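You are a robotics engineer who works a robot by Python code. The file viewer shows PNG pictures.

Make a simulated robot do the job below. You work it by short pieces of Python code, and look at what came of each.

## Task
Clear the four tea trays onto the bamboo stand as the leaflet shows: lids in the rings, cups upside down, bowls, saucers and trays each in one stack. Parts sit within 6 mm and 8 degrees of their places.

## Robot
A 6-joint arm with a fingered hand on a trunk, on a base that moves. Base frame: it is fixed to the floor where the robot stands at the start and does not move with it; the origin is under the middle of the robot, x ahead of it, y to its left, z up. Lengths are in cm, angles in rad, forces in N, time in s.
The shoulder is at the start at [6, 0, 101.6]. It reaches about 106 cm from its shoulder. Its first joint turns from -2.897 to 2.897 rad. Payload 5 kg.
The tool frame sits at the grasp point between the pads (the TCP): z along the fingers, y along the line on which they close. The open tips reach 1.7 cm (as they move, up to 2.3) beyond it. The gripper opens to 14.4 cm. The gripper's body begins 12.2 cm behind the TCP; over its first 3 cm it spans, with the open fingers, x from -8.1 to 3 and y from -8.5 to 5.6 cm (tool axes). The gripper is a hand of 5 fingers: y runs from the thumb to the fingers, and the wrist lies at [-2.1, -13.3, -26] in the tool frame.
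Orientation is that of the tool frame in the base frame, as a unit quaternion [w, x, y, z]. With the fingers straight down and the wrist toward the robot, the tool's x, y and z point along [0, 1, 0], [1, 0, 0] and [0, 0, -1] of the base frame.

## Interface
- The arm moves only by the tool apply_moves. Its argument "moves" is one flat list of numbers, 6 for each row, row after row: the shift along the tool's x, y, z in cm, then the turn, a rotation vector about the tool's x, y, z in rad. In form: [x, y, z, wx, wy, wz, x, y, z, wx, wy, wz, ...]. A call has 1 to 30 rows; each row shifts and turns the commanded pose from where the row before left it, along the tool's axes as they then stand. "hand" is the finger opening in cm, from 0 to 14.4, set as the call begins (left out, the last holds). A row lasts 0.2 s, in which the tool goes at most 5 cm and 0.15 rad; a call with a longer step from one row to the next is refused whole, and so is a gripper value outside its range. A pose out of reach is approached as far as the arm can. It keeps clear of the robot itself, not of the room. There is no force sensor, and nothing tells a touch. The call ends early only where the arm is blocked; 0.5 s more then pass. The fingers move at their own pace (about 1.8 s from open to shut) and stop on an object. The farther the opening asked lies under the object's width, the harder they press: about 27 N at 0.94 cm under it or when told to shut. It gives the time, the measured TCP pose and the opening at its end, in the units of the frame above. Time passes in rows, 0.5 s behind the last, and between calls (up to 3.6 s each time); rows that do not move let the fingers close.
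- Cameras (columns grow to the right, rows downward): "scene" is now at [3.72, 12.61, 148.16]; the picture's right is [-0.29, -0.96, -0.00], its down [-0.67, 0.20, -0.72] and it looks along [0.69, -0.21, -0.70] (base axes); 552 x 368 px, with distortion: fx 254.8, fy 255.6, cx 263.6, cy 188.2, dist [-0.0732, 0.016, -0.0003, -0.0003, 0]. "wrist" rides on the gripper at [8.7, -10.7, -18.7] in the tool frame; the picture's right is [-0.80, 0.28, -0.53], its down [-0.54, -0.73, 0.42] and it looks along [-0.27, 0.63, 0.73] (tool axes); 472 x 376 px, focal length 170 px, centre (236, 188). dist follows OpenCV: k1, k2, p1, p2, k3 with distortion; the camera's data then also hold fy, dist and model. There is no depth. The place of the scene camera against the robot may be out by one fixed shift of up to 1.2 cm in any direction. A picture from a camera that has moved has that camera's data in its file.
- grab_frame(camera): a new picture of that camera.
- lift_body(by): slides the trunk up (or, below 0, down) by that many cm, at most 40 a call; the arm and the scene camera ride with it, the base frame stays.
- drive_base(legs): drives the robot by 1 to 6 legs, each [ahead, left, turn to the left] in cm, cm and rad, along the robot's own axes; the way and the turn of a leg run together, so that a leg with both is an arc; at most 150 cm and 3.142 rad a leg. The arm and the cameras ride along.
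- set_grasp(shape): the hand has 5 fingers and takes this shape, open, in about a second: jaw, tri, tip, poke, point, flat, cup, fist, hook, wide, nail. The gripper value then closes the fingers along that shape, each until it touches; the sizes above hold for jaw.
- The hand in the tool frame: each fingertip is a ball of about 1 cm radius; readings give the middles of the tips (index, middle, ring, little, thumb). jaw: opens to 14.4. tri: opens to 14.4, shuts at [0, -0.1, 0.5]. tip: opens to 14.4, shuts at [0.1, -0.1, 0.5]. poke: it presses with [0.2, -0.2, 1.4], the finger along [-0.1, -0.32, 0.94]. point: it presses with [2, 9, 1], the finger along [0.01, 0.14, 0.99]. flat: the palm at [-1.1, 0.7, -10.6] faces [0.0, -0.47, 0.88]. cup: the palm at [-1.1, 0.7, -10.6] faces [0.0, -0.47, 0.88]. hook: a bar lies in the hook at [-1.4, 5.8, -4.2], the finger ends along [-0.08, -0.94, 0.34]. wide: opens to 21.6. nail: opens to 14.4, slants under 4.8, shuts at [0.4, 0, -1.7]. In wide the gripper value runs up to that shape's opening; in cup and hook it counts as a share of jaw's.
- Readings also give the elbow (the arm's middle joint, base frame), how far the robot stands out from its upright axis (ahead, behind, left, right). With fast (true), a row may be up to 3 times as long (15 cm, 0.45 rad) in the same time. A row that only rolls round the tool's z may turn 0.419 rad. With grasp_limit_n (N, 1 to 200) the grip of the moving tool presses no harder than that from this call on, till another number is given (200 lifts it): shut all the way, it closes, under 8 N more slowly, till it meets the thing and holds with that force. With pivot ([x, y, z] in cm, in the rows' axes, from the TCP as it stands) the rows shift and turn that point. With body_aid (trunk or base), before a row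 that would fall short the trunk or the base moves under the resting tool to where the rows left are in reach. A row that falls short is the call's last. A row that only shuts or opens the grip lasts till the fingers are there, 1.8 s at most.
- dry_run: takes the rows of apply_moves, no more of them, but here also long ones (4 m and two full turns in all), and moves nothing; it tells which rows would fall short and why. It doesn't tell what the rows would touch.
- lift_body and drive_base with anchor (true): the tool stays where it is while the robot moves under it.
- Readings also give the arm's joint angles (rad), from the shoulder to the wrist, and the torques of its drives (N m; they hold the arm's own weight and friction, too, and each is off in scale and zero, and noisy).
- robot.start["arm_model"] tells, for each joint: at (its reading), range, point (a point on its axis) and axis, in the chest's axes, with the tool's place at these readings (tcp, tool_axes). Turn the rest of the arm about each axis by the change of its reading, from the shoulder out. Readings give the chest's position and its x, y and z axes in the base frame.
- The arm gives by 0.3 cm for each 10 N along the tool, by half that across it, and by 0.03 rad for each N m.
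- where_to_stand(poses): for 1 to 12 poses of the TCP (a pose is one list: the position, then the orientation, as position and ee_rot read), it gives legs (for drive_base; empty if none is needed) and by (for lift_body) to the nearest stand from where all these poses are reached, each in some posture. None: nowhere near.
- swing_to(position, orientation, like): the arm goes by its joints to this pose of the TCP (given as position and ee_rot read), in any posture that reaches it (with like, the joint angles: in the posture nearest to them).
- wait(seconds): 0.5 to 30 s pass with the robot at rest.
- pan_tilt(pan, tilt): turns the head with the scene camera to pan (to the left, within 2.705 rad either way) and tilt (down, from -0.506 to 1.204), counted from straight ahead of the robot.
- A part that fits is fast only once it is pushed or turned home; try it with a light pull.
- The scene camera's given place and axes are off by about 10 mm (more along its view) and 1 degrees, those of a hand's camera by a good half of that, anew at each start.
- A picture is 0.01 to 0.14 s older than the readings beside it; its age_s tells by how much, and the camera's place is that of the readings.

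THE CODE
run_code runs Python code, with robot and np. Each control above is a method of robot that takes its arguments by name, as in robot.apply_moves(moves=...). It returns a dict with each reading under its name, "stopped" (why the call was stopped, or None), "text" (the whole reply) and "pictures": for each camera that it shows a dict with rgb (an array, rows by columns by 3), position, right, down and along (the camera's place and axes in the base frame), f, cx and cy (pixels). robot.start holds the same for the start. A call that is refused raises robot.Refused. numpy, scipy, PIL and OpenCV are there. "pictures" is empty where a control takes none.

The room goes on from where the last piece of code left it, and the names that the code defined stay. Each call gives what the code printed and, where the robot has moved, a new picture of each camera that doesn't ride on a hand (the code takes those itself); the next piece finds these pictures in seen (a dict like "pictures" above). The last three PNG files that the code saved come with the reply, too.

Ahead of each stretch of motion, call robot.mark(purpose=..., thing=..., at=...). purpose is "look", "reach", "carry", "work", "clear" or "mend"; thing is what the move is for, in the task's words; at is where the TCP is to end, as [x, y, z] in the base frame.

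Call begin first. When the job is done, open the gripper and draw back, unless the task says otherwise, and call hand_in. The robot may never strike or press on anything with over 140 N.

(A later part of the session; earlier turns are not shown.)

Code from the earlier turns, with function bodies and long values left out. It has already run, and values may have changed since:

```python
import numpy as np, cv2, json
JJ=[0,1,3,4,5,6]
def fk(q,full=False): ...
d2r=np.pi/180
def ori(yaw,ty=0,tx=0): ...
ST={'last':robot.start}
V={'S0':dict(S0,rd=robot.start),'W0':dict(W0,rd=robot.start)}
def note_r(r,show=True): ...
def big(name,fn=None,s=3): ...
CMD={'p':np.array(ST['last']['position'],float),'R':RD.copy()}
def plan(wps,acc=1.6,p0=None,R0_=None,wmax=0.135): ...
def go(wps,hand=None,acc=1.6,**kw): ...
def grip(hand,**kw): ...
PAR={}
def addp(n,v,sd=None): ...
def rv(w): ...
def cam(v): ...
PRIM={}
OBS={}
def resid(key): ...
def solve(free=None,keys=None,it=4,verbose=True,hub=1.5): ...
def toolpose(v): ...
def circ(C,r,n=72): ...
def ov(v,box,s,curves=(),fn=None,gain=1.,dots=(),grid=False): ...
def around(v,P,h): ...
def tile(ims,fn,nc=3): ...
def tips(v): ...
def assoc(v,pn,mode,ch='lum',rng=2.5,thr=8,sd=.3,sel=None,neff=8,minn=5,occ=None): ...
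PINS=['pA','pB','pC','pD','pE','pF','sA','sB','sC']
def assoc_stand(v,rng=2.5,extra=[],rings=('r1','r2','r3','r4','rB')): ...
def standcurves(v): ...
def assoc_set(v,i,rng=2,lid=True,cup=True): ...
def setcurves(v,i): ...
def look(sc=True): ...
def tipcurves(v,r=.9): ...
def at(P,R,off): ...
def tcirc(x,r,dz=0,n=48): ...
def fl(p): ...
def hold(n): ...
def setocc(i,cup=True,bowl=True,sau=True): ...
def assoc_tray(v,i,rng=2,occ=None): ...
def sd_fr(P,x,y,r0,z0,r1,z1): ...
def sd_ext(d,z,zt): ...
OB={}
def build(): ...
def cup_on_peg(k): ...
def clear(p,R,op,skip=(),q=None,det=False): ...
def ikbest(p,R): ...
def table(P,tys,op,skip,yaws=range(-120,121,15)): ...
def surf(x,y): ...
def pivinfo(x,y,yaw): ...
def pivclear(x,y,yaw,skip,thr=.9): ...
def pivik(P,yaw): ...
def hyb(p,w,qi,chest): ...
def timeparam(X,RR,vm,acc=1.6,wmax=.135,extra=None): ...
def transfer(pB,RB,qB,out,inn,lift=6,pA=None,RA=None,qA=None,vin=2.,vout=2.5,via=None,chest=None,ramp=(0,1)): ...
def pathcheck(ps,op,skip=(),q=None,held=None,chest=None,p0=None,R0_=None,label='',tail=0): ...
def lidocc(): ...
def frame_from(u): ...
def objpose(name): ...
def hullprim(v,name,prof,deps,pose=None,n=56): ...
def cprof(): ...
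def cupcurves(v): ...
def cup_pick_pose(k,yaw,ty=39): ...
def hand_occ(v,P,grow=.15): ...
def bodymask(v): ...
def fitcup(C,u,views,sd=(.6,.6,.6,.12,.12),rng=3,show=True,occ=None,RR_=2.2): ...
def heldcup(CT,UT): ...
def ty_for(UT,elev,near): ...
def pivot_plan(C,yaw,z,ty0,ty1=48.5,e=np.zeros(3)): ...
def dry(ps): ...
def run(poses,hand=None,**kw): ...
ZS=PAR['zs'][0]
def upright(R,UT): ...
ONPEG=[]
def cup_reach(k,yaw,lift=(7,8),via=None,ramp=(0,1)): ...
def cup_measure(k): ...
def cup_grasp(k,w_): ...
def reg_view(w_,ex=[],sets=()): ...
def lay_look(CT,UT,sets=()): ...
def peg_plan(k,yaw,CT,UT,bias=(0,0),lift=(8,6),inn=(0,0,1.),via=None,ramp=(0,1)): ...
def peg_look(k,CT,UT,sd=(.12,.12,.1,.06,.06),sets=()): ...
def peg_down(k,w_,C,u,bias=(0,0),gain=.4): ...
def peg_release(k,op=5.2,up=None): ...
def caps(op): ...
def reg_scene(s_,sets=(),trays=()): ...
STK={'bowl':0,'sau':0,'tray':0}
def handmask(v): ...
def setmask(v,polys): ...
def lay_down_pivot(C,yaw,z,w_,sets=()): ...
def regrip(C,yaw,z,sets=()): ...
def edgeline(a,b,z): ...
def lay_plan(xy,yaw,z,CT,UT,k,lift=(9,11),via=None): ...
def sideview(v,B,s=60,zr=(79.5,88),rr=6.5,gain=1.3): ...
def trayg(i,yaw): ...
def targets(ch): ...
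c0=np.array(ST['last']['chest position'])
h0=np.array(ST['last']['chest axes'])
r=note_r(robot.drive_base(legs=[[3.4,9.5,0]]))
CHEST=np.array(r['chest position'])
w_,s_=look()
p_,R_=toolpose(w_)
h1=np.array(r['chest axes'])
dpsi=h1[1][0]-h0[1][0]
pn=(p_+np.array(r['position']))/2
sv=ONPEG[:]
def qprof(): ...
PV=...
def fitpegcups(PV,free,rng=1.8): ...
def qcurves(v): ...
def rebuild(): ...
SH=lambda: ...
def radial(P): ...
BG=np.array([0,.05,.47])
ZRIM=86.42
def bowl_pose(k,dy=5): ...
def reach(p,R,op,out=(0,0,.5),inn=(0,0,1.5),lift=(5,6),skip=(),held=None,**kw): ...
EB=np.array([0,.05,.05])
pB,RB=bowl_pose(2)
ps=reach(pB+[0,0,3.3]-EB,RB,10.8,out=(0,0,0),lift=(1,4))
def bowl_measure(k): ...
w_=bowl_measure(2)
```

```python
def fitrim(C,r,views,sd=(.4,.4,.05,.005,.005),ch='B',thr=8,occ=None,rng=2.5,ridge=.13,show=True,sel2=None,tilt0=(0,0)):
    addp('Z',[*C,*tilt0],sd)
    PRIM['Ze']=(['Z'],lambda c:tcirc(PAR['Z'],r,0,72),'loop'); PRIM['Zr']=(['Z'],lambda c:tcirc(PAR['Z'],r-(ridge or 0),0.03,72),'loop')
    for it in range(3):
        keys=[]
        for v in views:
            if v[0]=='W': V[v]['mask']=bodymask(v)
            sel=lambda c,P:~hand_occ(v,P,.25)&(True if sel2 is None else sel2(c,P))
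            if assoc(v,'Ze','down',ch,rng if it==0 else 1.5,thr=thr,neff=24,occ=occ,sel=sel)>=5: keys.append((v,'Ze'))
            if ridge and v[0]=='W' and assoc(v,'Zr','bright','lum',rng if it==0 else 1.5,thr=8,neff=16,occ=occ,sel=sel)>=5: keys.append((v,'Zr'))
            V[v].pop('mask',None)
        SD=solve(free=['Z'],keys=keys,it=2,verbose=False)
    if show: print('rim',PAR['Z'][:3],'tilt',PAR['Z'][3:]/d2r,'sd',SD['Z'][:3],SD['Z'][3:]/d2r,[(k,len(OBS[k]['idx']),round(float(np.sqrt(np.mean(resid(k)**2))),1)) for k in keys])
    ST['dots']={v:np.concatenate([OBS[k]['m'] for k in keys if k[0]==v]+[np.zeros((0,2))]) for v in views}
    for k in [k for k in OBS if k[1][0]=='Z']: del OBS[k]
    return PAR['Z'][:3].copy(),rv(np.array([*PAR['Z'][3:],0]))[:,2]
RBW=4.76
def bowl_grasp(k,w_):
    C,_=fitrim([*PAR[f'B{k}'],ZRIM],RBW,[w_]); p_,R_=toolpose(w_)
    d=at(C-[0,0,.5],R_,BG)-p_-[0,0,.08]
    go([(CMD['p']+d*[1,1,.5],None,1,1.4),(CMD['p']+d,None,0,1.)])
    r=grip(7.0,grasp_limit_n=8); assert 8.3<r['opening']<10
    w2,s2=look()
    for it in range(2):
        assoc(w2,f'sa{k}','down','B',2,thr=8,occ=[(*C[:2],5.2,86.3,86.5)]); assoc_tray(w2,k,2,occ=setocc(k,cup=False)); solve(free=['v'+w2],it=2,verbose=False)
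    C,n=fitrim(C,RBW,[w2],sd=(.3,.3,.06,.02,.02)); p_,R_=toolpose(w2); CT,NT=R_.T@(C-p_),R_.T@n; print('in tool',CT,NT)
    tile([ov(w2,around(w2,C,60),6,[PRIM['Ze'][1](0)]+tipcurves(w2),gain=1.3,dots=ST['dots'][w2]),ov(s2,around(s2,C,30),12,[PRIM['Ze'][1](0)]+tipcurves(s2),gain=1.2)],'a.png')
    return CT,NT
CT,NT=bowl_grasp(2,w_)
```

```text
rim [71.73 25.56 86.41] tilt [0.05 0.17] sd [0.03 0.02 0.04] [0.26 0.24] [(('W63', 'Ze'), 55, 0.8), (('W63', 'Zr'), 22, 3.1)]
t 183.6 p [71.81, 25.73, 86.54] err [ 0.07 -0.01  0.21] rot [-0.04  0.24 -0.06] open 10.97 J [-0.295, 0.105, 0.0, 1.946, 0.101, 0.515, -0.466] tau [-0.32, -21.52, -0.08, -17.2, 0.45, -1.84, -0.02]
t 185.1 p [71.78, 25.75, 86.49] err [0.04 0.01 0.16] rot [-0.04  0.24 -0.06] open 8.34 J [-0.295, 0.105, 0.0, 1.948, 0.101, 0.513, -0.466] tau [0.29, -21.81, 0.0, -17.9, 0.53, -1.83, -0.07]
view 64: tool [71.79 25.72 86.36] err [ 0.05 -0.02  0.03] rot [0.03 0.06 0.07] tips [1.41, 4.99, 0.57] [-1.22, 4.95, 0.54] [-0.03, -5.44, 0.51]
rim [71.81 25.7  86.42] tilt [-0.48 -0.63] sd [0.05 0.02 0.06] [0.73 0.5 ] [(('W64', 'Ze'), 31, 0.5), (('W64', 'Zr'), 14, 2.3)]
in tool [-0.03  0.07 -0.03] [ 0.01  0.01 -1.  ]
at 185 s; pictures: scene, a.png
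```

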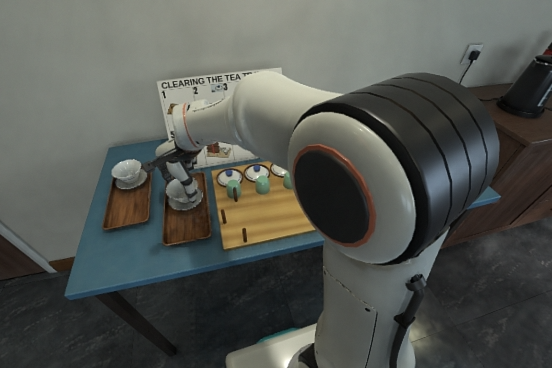

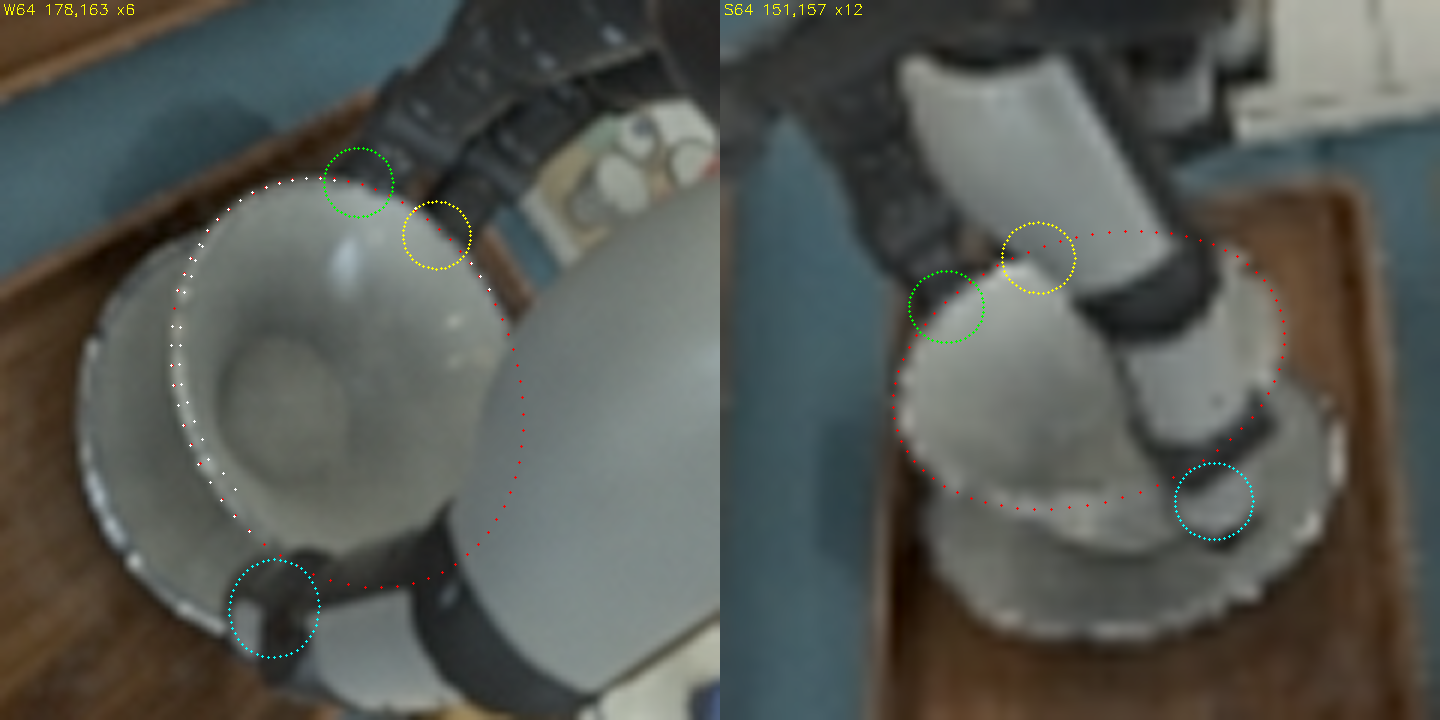

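```python
fitrim.__defaults__=((.4,.4,.05,.005,.005),'B',8,None,2.5,.22,True,None,(0,0))
def heldbowl(CT):
    S=[[*(CT+[0,0,3.6]),1.9]]
    for a in np.arange(0,6.28,.52):
        S+=[[*(CT+[4.2*np.cos(a),4.2*np.sin(a),.4]),.65],[*(CT+[2.6*np.cos(a),2.6*np.sin(a),2.3]),1.0]]
    return np.array(S)
def level(R,NT):
    n=R@NT; ax=np.cross(n,[0,0,1.]); return rv(ax)@R
BZ=[86.75]
def bowl_carry(k,CT,NT,zrim,yaw=-33,lift=(8,7),up=1.8,via=None,out=4.):
    OB.pop(f'bowl{k}',None); R=level(ori(yaw,0,-1),NT); p=at([*PAR['rB'],zrim],R,CT)
    print('end clear',clear(p,R,9.6,det=True))
    ps=reach(p+[0,0,up]-EB,R,8.5,out=(0,0,out),inn=(0,0,3.5),lift=lift,held=heldbowl(CT),skip=[f'sau{k}'],via=via)
    return ps,p
ps,p=bowl_carry(2,CT,NT,86.75); print(np.array([p for p,_ in ps])[::2,2])
```

```text
end clear [(1.25, 'sC', 'indextip'), (3.79, 'stand', 'thumbtip'), (4.22, 'rB', 'thumbtip')]
 rows 18 ik 0.0 dq [0.09 0.08 0.06 0.04 0.06 0.01] J4max 2.16 J6 0.51 0.65 J7 -0.47 -0.4 
    clear [(2.58, 'sC', 'indextip', 17), (4.23, 'tray2', 'indextip', 0), (7.05, 'pC', 'thumbtip', 5), (7.22, 'pE', 'thumbtip', 12)] held (3.96, 'rB', 15)
[87.41 92.39 95.19 96.34 96.78 96.66 95.83 93.41 89.4 ]
at 185 s; pictures: none, as the robot has not moved
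```

```python
robot.mark(purpose='carry',thing='bowl onto the small ring',at=fl(p))
run(ps)
def reg2(w_,ex=[],ringB=False,sets=(),trays=()):
    ex=ex+[(*PAR[f'Q{j}'],2.7,ZS,ZS+4.6) for j in(1,2,3,4)]
    for it in range(2):
        assoc_stand(w_,2,lidocc()+ex,rings=('rB',) if ringB else ())
        for k in(1,2,3,4):
            pn=hullprim(w_,f'Q{k}',qprof,[],pose=lambda k=k:(np.array([*PAR[f'Q{k}'],ZS]),np.eye(3)))
            if ((np.array([*PAR[f'Q{k}'],ZS])-cam(w_)['position'])@cam(w_)['along'])>8:
                assoc(w_,pn,'down','cup',2,thr=4,neff=6,occ=[e for e in ex if not np.allclose(e[:2],PAR[f'Q{k}'])]+[(*PAR[n],.7,ZS,ZS+5.6) for n in PINS])
            n=f'r{k}o'; PRIM[n]=([],lambda c,k=k:circ([*PAR[f'r{k}'],ZS+.3],4.48,48),'loop')
            assoc(w_,n,'up','G',2,thr=10,neff=4,occ=ex+[(*PAR[f'r{j}'],5,ZS+.3,ZS+.8) for j in(1,2,3,4) if j!=k]+[(*PAR[m],.7,ZS,ZS+5.6) for m in PINS],sel=lambda c,P,k=k:((P[:,:2]-PAR[f'r{k}'])/4.48*(c['position'][:2]-P[:,:2])).sum(1)<.3*(c['position'][2]-ZS))
        solve(free=['v'+w_],it=2,verbose=False)
    p_,R_=toolpose(w_); print('registered',p_,'err',p_-CMD['p'],[(k_[1].split('@')[0],round(float(np.sqrt(np.mean(resid(k_)**2))),1)) for k_ in OBS if k_[0]==w_]); return p_,R_
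def bowl_look(CT,NT,first=False):
    w_,s_=look(); p_,R_=toolpose(w_); Cp=p_+R_@CT
    ex=[(*Cp[:2],5.1,Cp[2]-.3,Cp[2]),(*Cp[:2],4.2,Cp[2]-2.5,Cp[2]-1),(*Cp[:2],3.,Cp[2]-5.4,Cp[2]-2.5)]+([] if first else [(*PAR['rB'],5.2,85,90),(*PAR['rB'],3.6,81.5,85)])
    p_,R_=reg2(w_,ex,ringB=first); Cp=p_+R_@CT; n=R_@NT; print('pred',Cp,n)
    C,n=fitrim(Cp,RBW,[w_],sd=(.3,.3,.15,.06,.06),tilt0=(-n[1],n[0]))
    print('in tool',R_.T@(C-p_),R_.T@n,'rim - ring',C[:2]-PAR['rB'],'foot - ring',(C-n*5.3)[:2]-PAR['rB'])
    tile([ov(w_,around(w_,C-[0,0,2],72),5,[PRIM['Ze'][1](0),PRIM['rB'][1](0)]+standcurves(w_)[5:],gain=1.2,dots=ST['dots'][w_]),ov(s_,around(s_,C,36),10,[PRIM['Ze'][1](0),PRIM['rB'][1](0)],gain=1.2)],'a.png')
    return w_,C,n
w_,C,n=bowl_look(CT,NT,True)
```

```text
t 189.2 p [59.97, -26.93, 88.63] err [ 0.04 -0.25  0.16] rot [0.17 0.   0.24] open 8.29 J [0.703, -0.072, 0.0, 2.086, 0.054, 0.562, -0.412] tau [-0.13, -17.96, -0.02, -17.86, 0.37, -1.94, -0.02]
view 65: tool [ 59.9  -26.8   88.51] err [-0.03 -0.12  0.04] rot [ 0.2  -0.04  0.22] tips [1.41, 4.99, 0.57] [-1.04, 4.93, 0.58] [-0.03, -5.44, 0.51]
registered [ 59.96 -26.78  88.61] err [ 0.03 -0.1   0.14] [('sA', 0.5), ('eFR', 1.2), ('eBR', 0.5), ('eFL', 0.6), ('r2o', 1.4), ('Q3', 1.7), ('r3o', 1.9), ('Q4', 1.4), ('r4o', 1.2)]
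pred [ 60.01 -26.84  88.64] [-0. -0.  1.]
rim [ 59.97 -26.86  88.62] tilt [-0.32  1.2 ] sd [0.06 0.08 0.14] [1.43 1.  ] [(('W65', 'Ze'), 28, 0.8), (('W65', 'Zr'), 17, 2.7)]
in tool [-0.06  0.04 -0.01] [ 0.03  0.02 -1.  ] rim - ring [-0.01 -0.16] foot - ring [-0.12 -0.19]
at 189 s; pictures: scene, a.png
```

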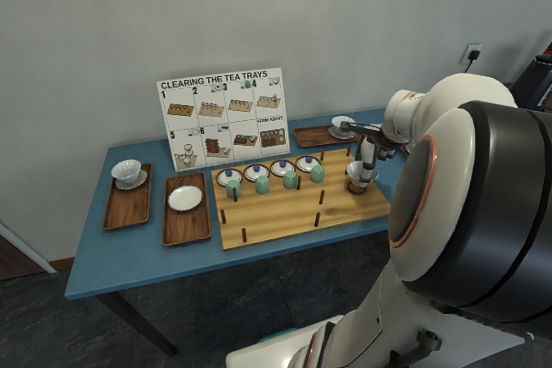

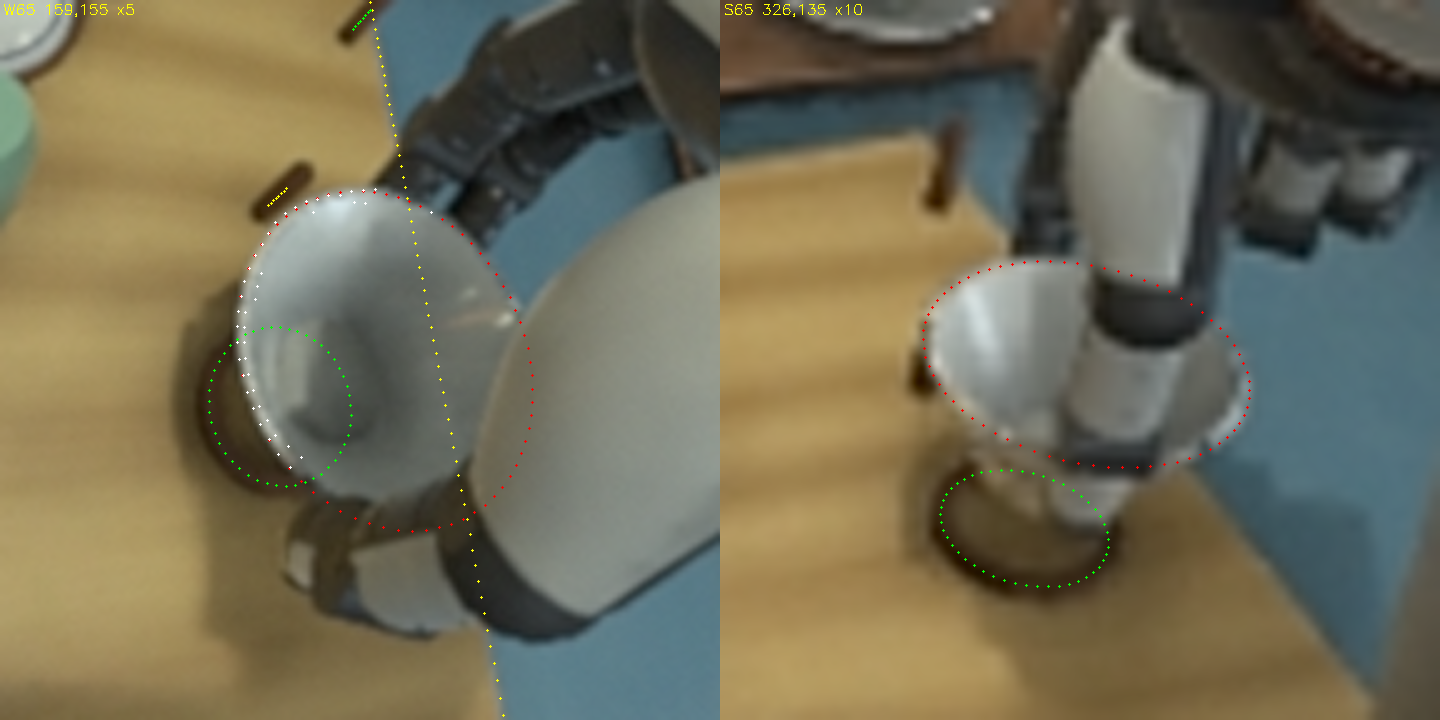

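```python
def fz(r0,r1):
    """force on the hand (N, base axes) from the change of the joint torques"""
    q=np.array(r1['joint angles']); pp,RR,ps,as_=fk(q,True); J=np.cross(as_,pp-ps)/100
    dt=(np.array(r1['joint torques'])-np.array(r0['joint torques']))[JJ]
    W_=np.array([1,.7,1,3,3,1.])[:,None]
    return -np.linalg.lstsq(J*W_,dt*W_[:,0],rcond=None)[0]
def set_down(d,v=.6):
    r0=ST['last']; r=go([(CMD['p']+d*[1,1,.35],None,.5,v*1.5),(CMD['p']+d,None,0,v)]); print('force',fz(r0,r)); return r
foot=(C-n*5.3); tgt=np.r_[PAR['rB']-(foot[:2]+C[:2])/2,86.65-C[2]]
r=set_down(tgt)
w_,s_=look(); p_,R_=toolpose(w_); C,n=fitrim(p_+R_@CT,RBW,[w_,s_],sd=(.3,.3,.15,.04,.04)); print(C[:2]-PAR['rB'])
tile([ov(w_,around(w_,C-[0,0,2],60),6,[PRIM['Ze'][1](0),PRIM['rB'][1](0)],gain=1.3),ov(s_,around(s_,C-[0,0,2],24),15,[PRIM['Ze'][1](0),PRIM['rB'][1](0)],gain=1.3)],'a.png')
```

```text
t 190.5 p [60.1, -26.6, 86.57] err [ 0.11 -0.1   0.07] rot [0.17 0.   0.24] open 8.29 J [0.696, -0.054, 0.0, 2.121, 0.082, 0.501, -0.407] tau [-0.02, -18.17, 0.02, -17.95, 0.35, -1.82, -0.01]
force [ 0.8  -0.41 -0.72]
view 66: tool [ 59.92 -26.5   86.55] err [-0.08  0.    0.05] rot [0.1  0.03 0.3 ] tips [1.41, 4.99, 0.57] [-1.04, 4.93, 0.58] [-0.03, -5.44, 0.51]
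rim [ 59.95 -26.6   86.57] tilt [-0.96 -0.1 ] sd [0.06 0.08 0.14] [1.65 0.95] [(('W66', 'Ze'), 27, 0.4), (('W66', 'Zr'), 13, 2.1)]
[-0.03  0.1 ]
at 191 s; pictures: scene, a.png
```

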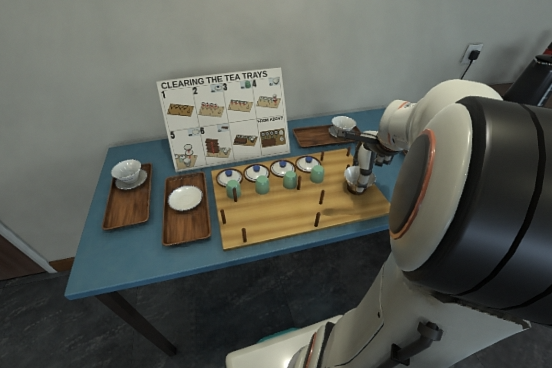

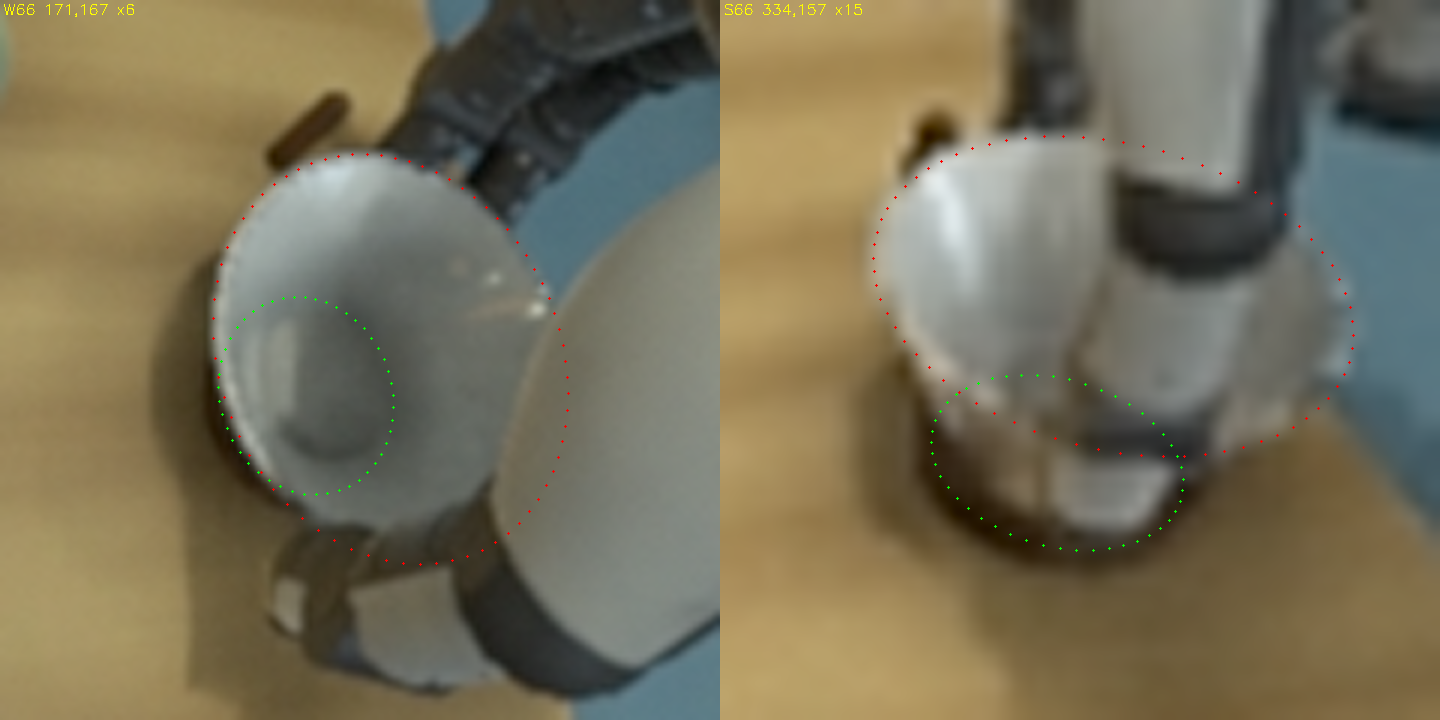

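```python
r0=ST['last']; r=go([(CMD['p']+[0,-.03,-.3],None,0,.4)]); print(fz(r0,r))
w_,s_=look(); p_,R_=toolpose(w_); C,n=fitrim(p_+R_@CT,RBW,[w_],sd=(.3,.3,.15,.04,.04)); print(C[:2]-PAR['rB'],R_.T@(C-p_))
```

```text
t 191.2 p [60.05, -26.69, 86.37] err [ 0.06 -0.16  0.17] rot [0.02 0.05 0.24] open 7.84 J [0.7, -0.049, 0.0, 2.122, 0.091, 0.494, -0.415] tau [0.12, -18.45, 0.06, -18.26, 0.45, -1.97, -0.01]
[-0.47  0.29 -0.33]
view 67: tool [ 59.89 -26.6   86.23] err [-0.1  -0.07  0.02] rot [ 0.2  -0.04  0.28] tips [1.31, 4.82, 0.55] [-1.3, 4.77, 0.58] [0.03, -5.2, 0.49]
rim [ 60.16 -26.76  86.34] tilt [-0.67 -1.44] sd [0.06 0.08 0.13] [0.97 1.08] [(('W67', 'Ze'), 21, 0.9), (('W67', 'Zr'), 19, 2.1)]
[ 0.19 -0.06] [ 0.01  0.31 -0.11]
at 191 s; pictures: scene
```

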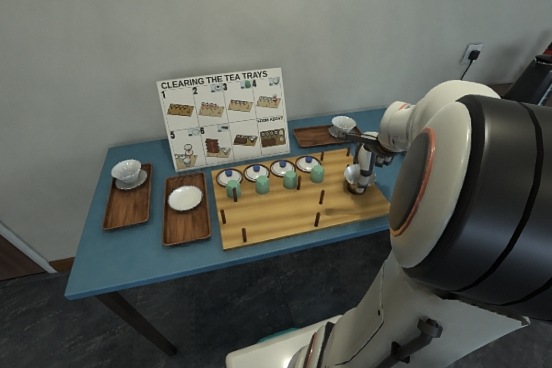

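```python
def bowl_release(z0,op=10.6):
    STK['bowl']+=1; up=np.array([0,0,3.2])
    robot.mark(purpose='clear',thing='bowl on the stack',at=fl(CMD['p']+up))
    run(hold(2)+plan([(CMD['p']+up,None,0,2.)]),hand=op)
    w_,s_=look(); p_,R_=reg2(w_,[(*PAR['rB'],5.2,85,z0+.2),(*PAR['rB'],3.6,81.5,85)])
    setmask(s_,[])
    C,n=fitrim([*PAR['rB'],z0],RBW,[w_,s_],sd=(.4,.4,.4,.04,.04)); print('off',C[:2]-PAR['rB'])
    OB['stackB']=lambda P,z=C[2]:np.minimum(sd_fr(P,*PAR['rB'],2.,ZS,4.8,86.55),sd_fr(P,*PAR['rB'],4.8,86.5,4.8,z+.1))
    tile([ov(w_,around(w_,C-[0,0,2],60),6,[PRIM['Ze'][1](0),PRIM['rB'][1](0)],gain=1.3,dots=ST['dots'][w_]),ov(s_,around(s_,C-[0,0,2],24),15,[PRIM['Ze'][1](0),PRIM['rB'][1](0)],gain=1.3,dots=ST['dots'][s_])],'a.png')
    return C,n
CB,nB=bowl_release(86.5)
```

```text
t 193.8 p [60.2, -26.53, 89.32] err [ 0.21  0.   -0.08] rot [0.02 0.05 0.24] open 10.5 J [0.695, -0.082, 0.0, 2.077, 0.031, 0.583, -0.394] tau [0.17, -16.38, -0.03, -18.04, 0.48, -1.75, -0.12]
view 68: tool [ 60.08 -26.54  89.46] err [ 0.09 -0.    0.06] rot [ 0.13 -0.01  0.14] tips [1.19, 6.23, 0.58] [-1.2, 6.3, 0.51] [-0.02, -6.34, 0.41]
registered [ 60.09 -26.49  89.4 ] err [0.1  0.05 0.  ] [('sA', 0.7), ('sC', 0.9), ('eFR', 1.0), ('eBR', 0.4), ('eFL', 0.8), ('r2o', 2.0), ('Q3', 1.7), ('r3o', 1.7), ('Q4', 1.4), ('r4o', 1.1)]
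rim [ 59.77 -26.77  86.64] tilt [ 0.33 -9.76] sd [0.04 0.04 0.07] [0.7  0.68] [(('W68', 'Ze'), 34, 1.2), (('W68', 'Zr'), 29, 2.8), (('S68', 'Ze'), 46, 1.2)]
off [-0.21 -0.07]
at 194 s; pictures: scene, a.png
```

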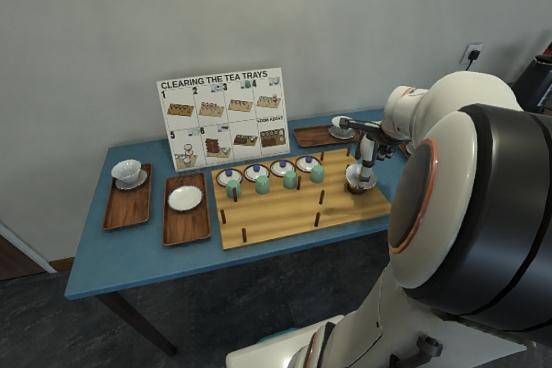

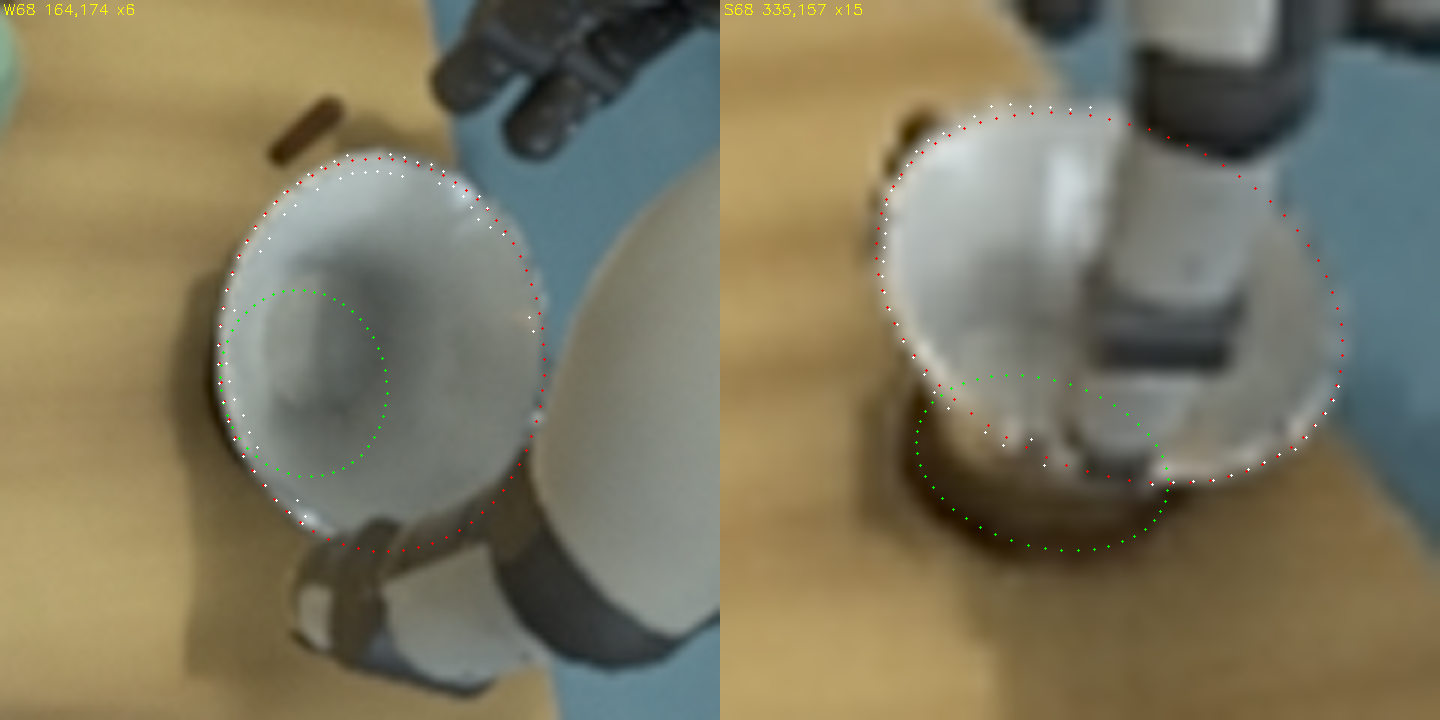

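```python
w_,s_=look(); p_,R_=reg2(w_,[(*PAR['rB'],5.2,85,87),(*PAR['rB'],3.6,81.5,85)]); setmask(s_,[])
C,n=fitrim(CB,RBW,[w_,s_],sd=(.4,.4,.4,.2,.2),ridge=None,tilt0=(-nB[1],nB[0]))
ims=[ov(v,around(v,[*PAR['rB'],85],52),6,[circ([*PAR['rB'],86.4],RBW)],gain=1.3) for v in('W66','W67','W68',w_)]
tile(ims,'a.png',2)
ims=[ov(v,around(v,[*PAR['rB'],85],21),15,[circ([*PAR['rB'],86.4],RBW)],gain=1.3) for v in('S66','S67','S68',s_)]
tile(ims,'b.png',2)
```

```text
view 69: tool [ 60.08 -26.54  89.46] err [ 0.09 -0.    0.06] rot [ 0.13 -0.01  0.14] tips [1.19, 6.23, 0.58] [-1.2, 6.3, 0.51] [-0.02, -6.34, 0.41]
registered [ 60.09 -26.48  89.4 ] err [ 0.1   0.05 -0.  ] [('sA', 0.6), ('sC', 0.8), ('eFR', 1.0), ('eBR', 0.4), ('eFL', 0.9), ('r2o', 1.9), ('Q3', 1.8), ('r3o', 1.7), ('Q4', 1.4), ('r4o', 1.1)]
rim [ 59.84 -26.79  86.59] tilt [ -0.21 -12.44] sd [0.04 0.04 0.08] [1.01 0.79] [(('W69', 'Ze'), 39, 0.8), (('S69', 'Ze'), 48, 1.0)]
at 194 s; pictures: a.png, b.png
```

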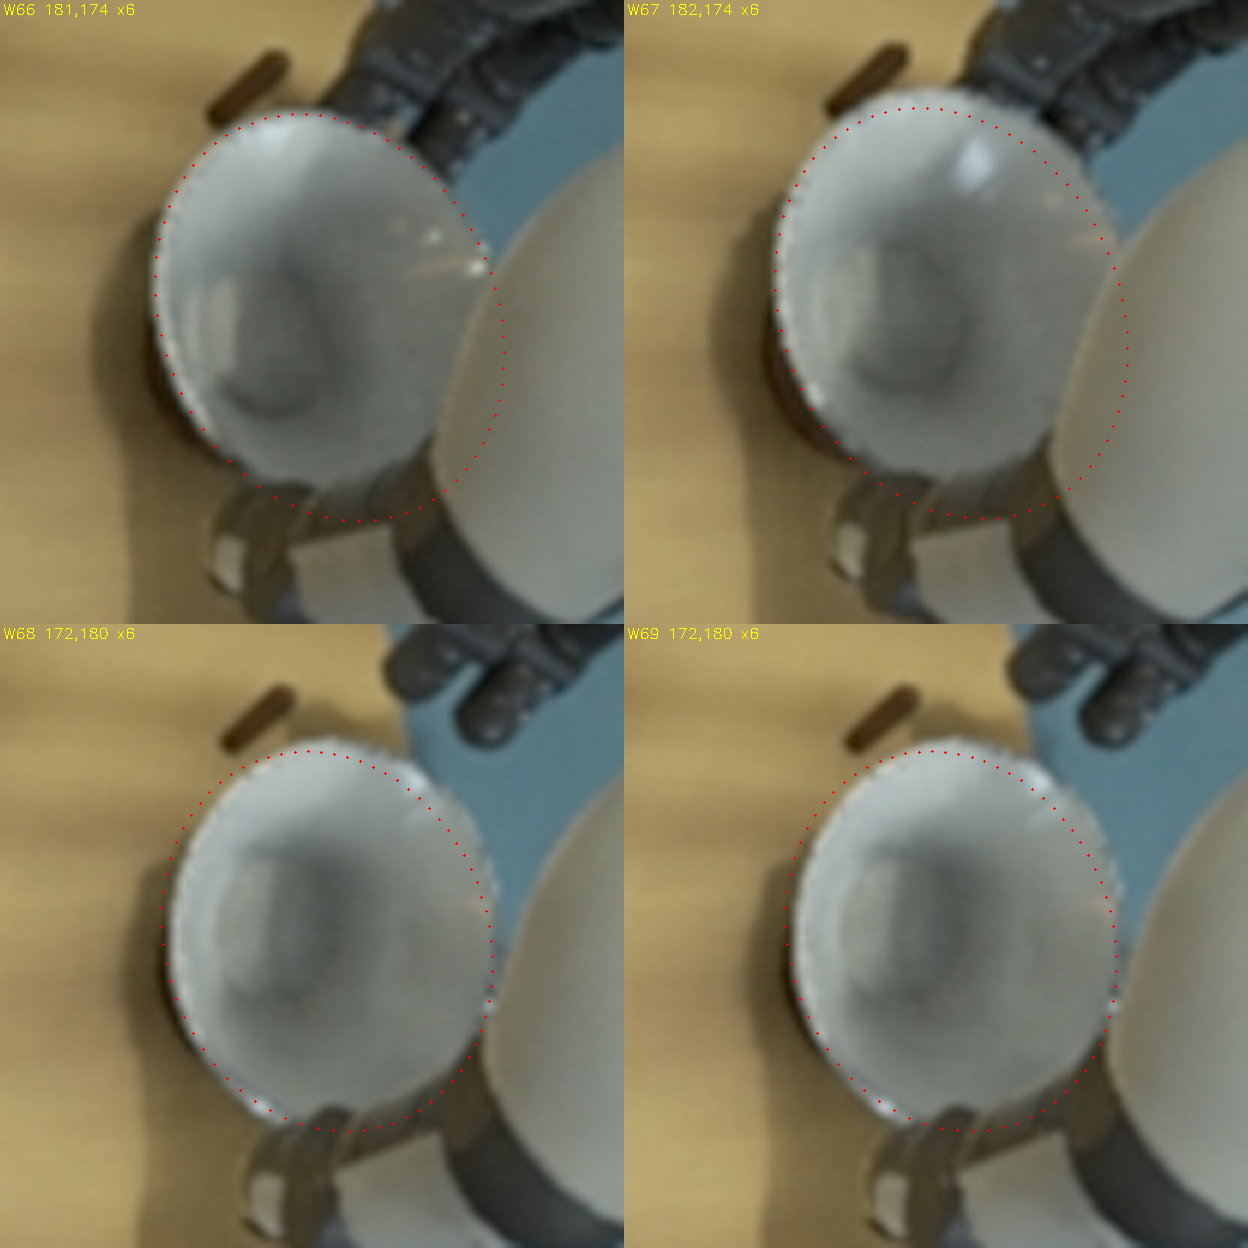

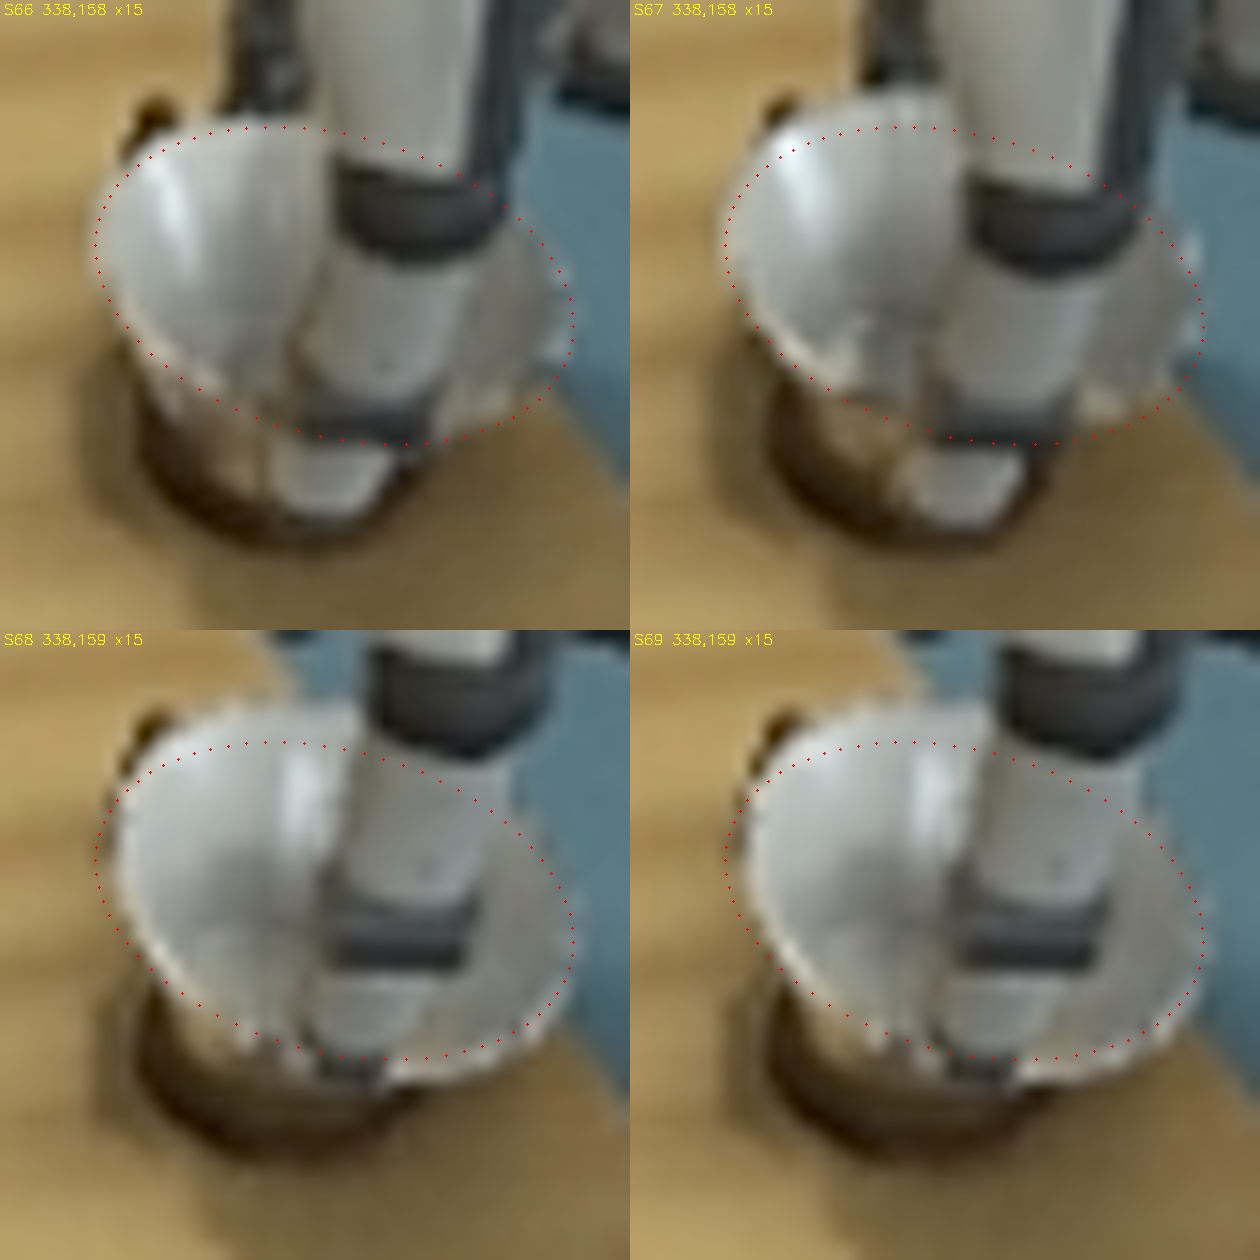

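```python
import inspect
big('W69','a.png',2); big('S69','b.png',2)
tile([ov(v,around(v,[59.9,-26.7,84.5],70),5,gain=1.2) for v in ['W66','W67','W68','W69']],'c.png',2)
```

```text
at 194 s; pictures: a.png, b.png, c.png
```

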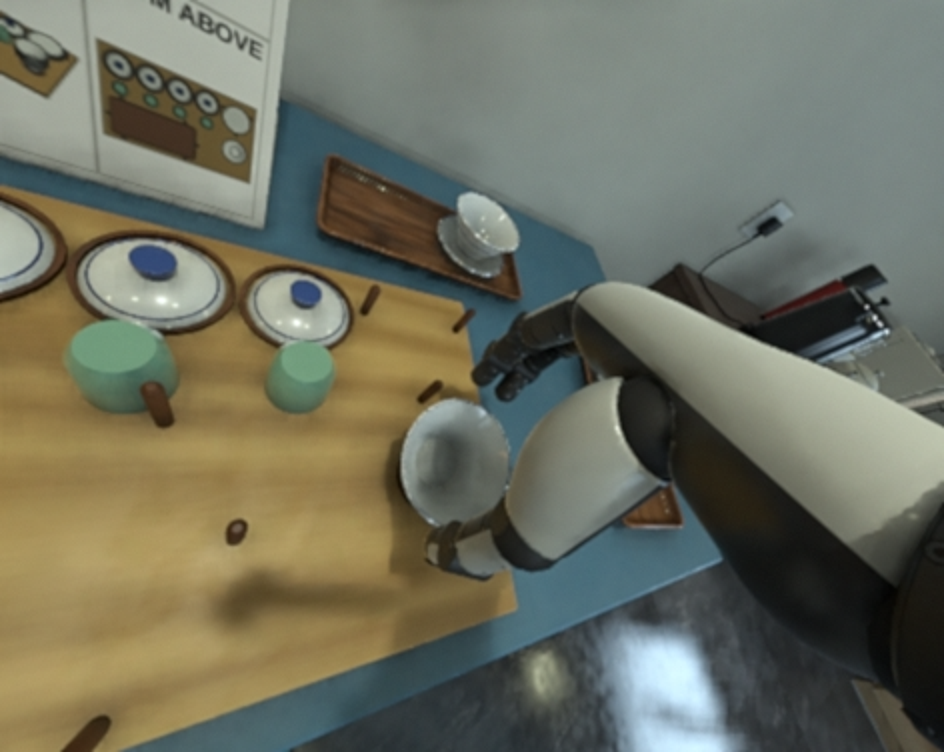

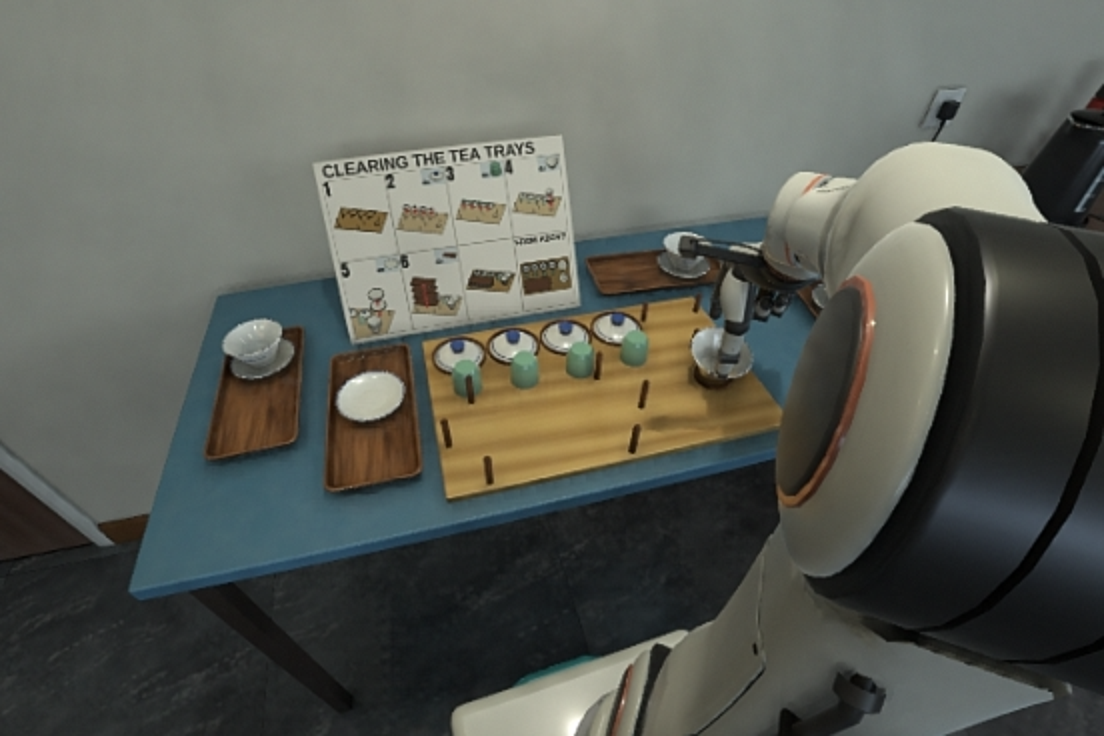

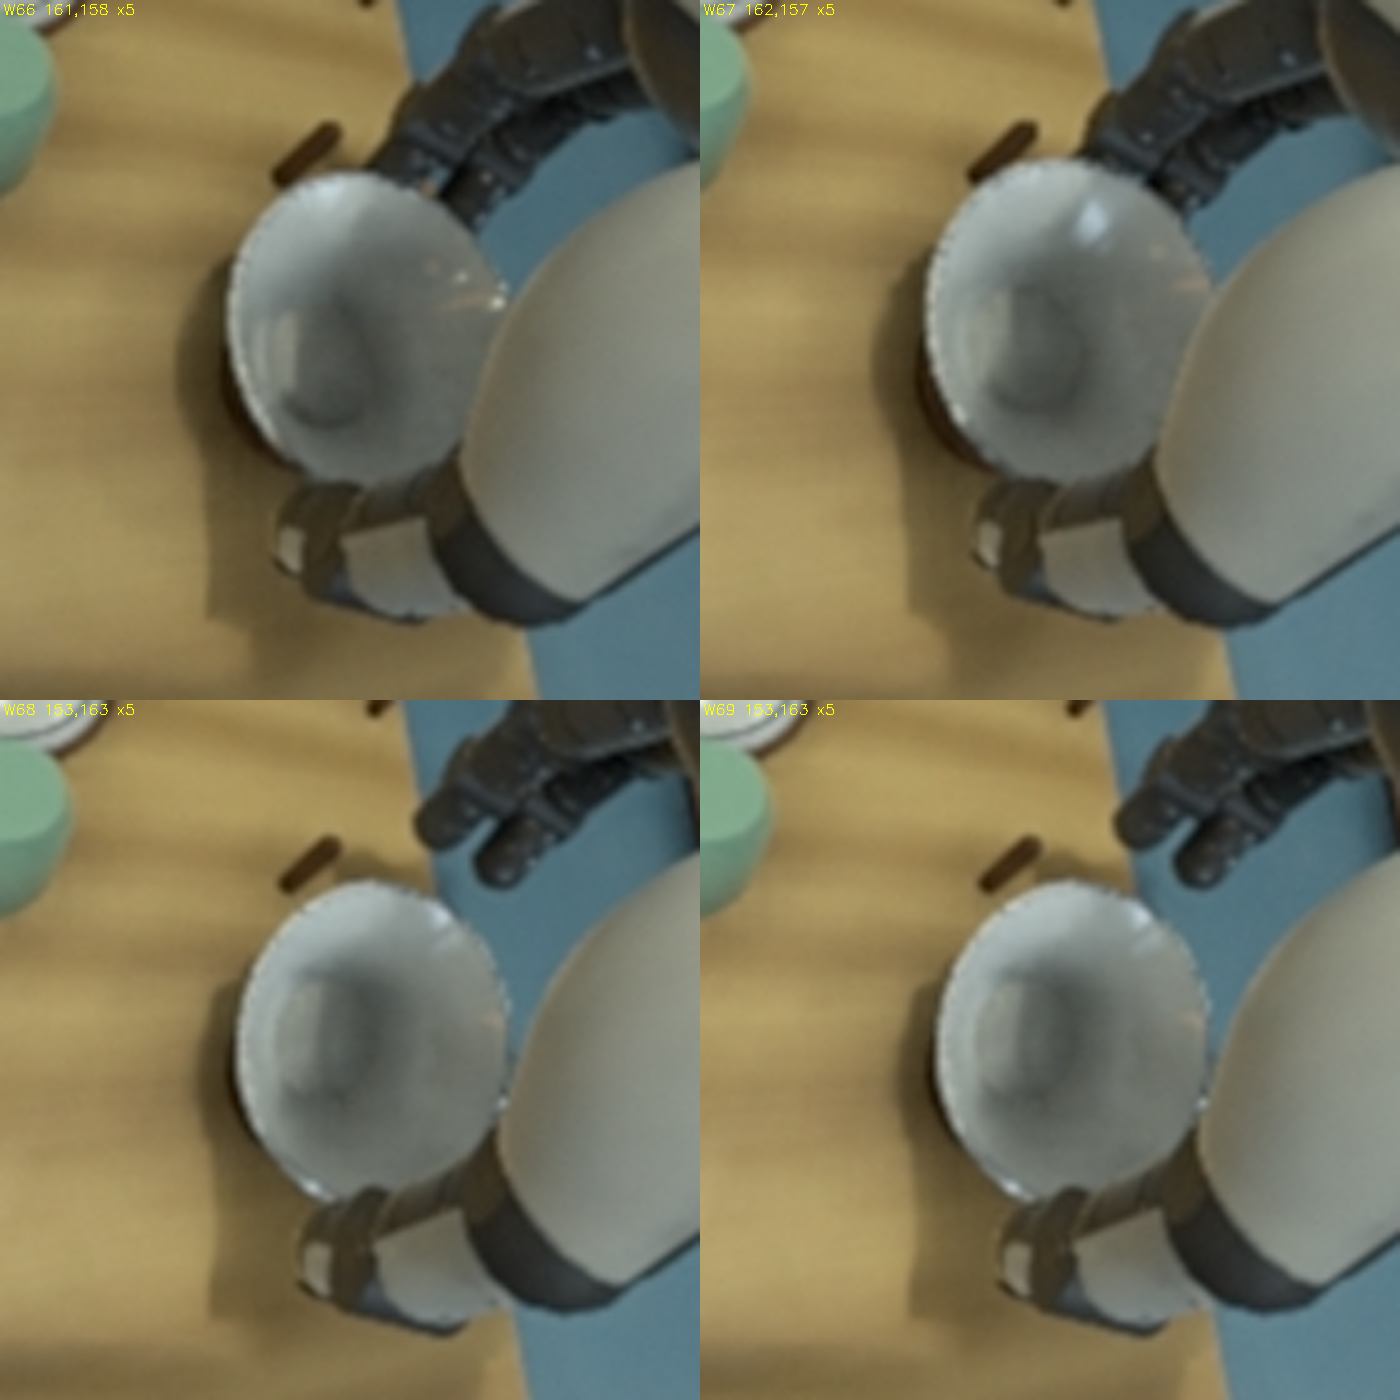

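```python
print([k for k in V.keys()][-16:])
tile([ov(v,around(v,[59.9,-26.7,84.5],24),10,gain=1.4) for v in ['S64','S65','S66','S67','S68','S69'] if v in V],'a.png',3)
for v in ['W63','W64','W65','W66','W67','W68','W69']:
    if v in V:
        p_,R_=toolpose(v); print(v,p_,V[v]['rd']['opening'],tips(v)[[0,1,4]].round(2).tolist())
C,n=fitrim([59.82,-26.78,86.6],RBW,['W68','W69'],sd=(.4,.4,.4,.2,.2),ridge=None,tilt0=(0,-.18))
print(C,n)
C,n=fitrim([59.82,-26.78,86.6],RBW,['W68','W69','S68','S69'],sd=(.4,.4,.4,.2,.2),ridge=None,tilt0=(0,-.18))
print(C,n)
tile([ov('W69',around('W69',C-[0,0,2],50),7,[PRIM['Ze'][1](0),PRIM['rB'][1](0)],gain=1.3,dots=ST['dots']['W69']),ov('S69',around('S69',C-[0,0,2],24),15,[PRIM['Ze'][1](0),PRIM['rB'][1](0)],gain=1.3,dots=ST['dots']['S69'])],'b.png')
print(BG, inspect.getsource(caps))
```

```text
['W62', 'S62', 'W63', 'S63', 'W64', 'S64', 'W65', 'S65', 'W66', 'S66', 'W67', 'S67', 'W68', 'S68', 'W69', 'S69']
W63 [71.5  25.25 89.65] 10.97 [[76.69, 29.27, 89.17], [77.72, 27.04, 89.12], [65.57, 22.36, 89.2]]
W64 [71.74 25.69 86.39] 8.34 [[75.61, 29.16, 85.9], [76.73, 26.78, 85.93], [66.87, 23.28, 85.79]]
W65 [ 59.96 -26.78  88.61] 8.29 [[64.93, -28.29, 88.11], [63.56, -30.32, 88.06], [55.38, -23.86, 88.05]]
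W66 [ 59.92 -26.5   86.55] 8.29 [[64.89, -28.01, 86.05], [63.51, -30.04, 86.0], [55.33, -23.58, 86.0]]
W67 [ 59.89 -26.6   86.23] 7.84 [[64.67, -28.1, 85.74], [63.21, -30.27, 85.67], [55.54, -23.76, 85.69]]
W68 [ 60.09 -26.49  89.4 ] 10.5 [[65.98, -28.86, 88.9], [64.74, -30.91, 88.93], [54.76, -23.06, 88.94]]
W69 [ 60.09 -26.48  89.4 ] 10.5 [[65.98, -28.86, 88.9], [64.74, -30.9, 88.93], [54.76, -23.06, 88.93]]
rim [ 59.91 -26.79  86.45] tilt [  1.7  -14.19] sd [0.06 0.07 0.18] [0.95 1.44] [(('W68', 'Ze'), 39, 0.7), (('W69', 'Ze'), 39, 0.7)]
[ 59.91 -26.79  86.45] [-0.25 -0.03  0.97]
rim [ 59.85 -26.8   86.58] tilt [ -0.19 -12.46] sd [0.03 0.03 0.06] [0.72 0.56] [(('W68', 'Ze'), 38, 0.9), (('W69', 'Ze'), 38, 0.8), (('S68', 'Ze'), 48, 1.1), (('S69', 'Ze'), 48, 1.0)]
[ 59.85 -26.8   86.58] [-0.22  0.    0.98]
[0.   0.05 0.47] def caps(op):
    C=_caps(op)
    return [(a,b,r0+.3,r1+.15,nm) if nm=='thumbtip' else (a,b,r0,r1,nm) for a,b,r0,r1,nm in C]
at 194 s; pictures: a.png, b.png
```

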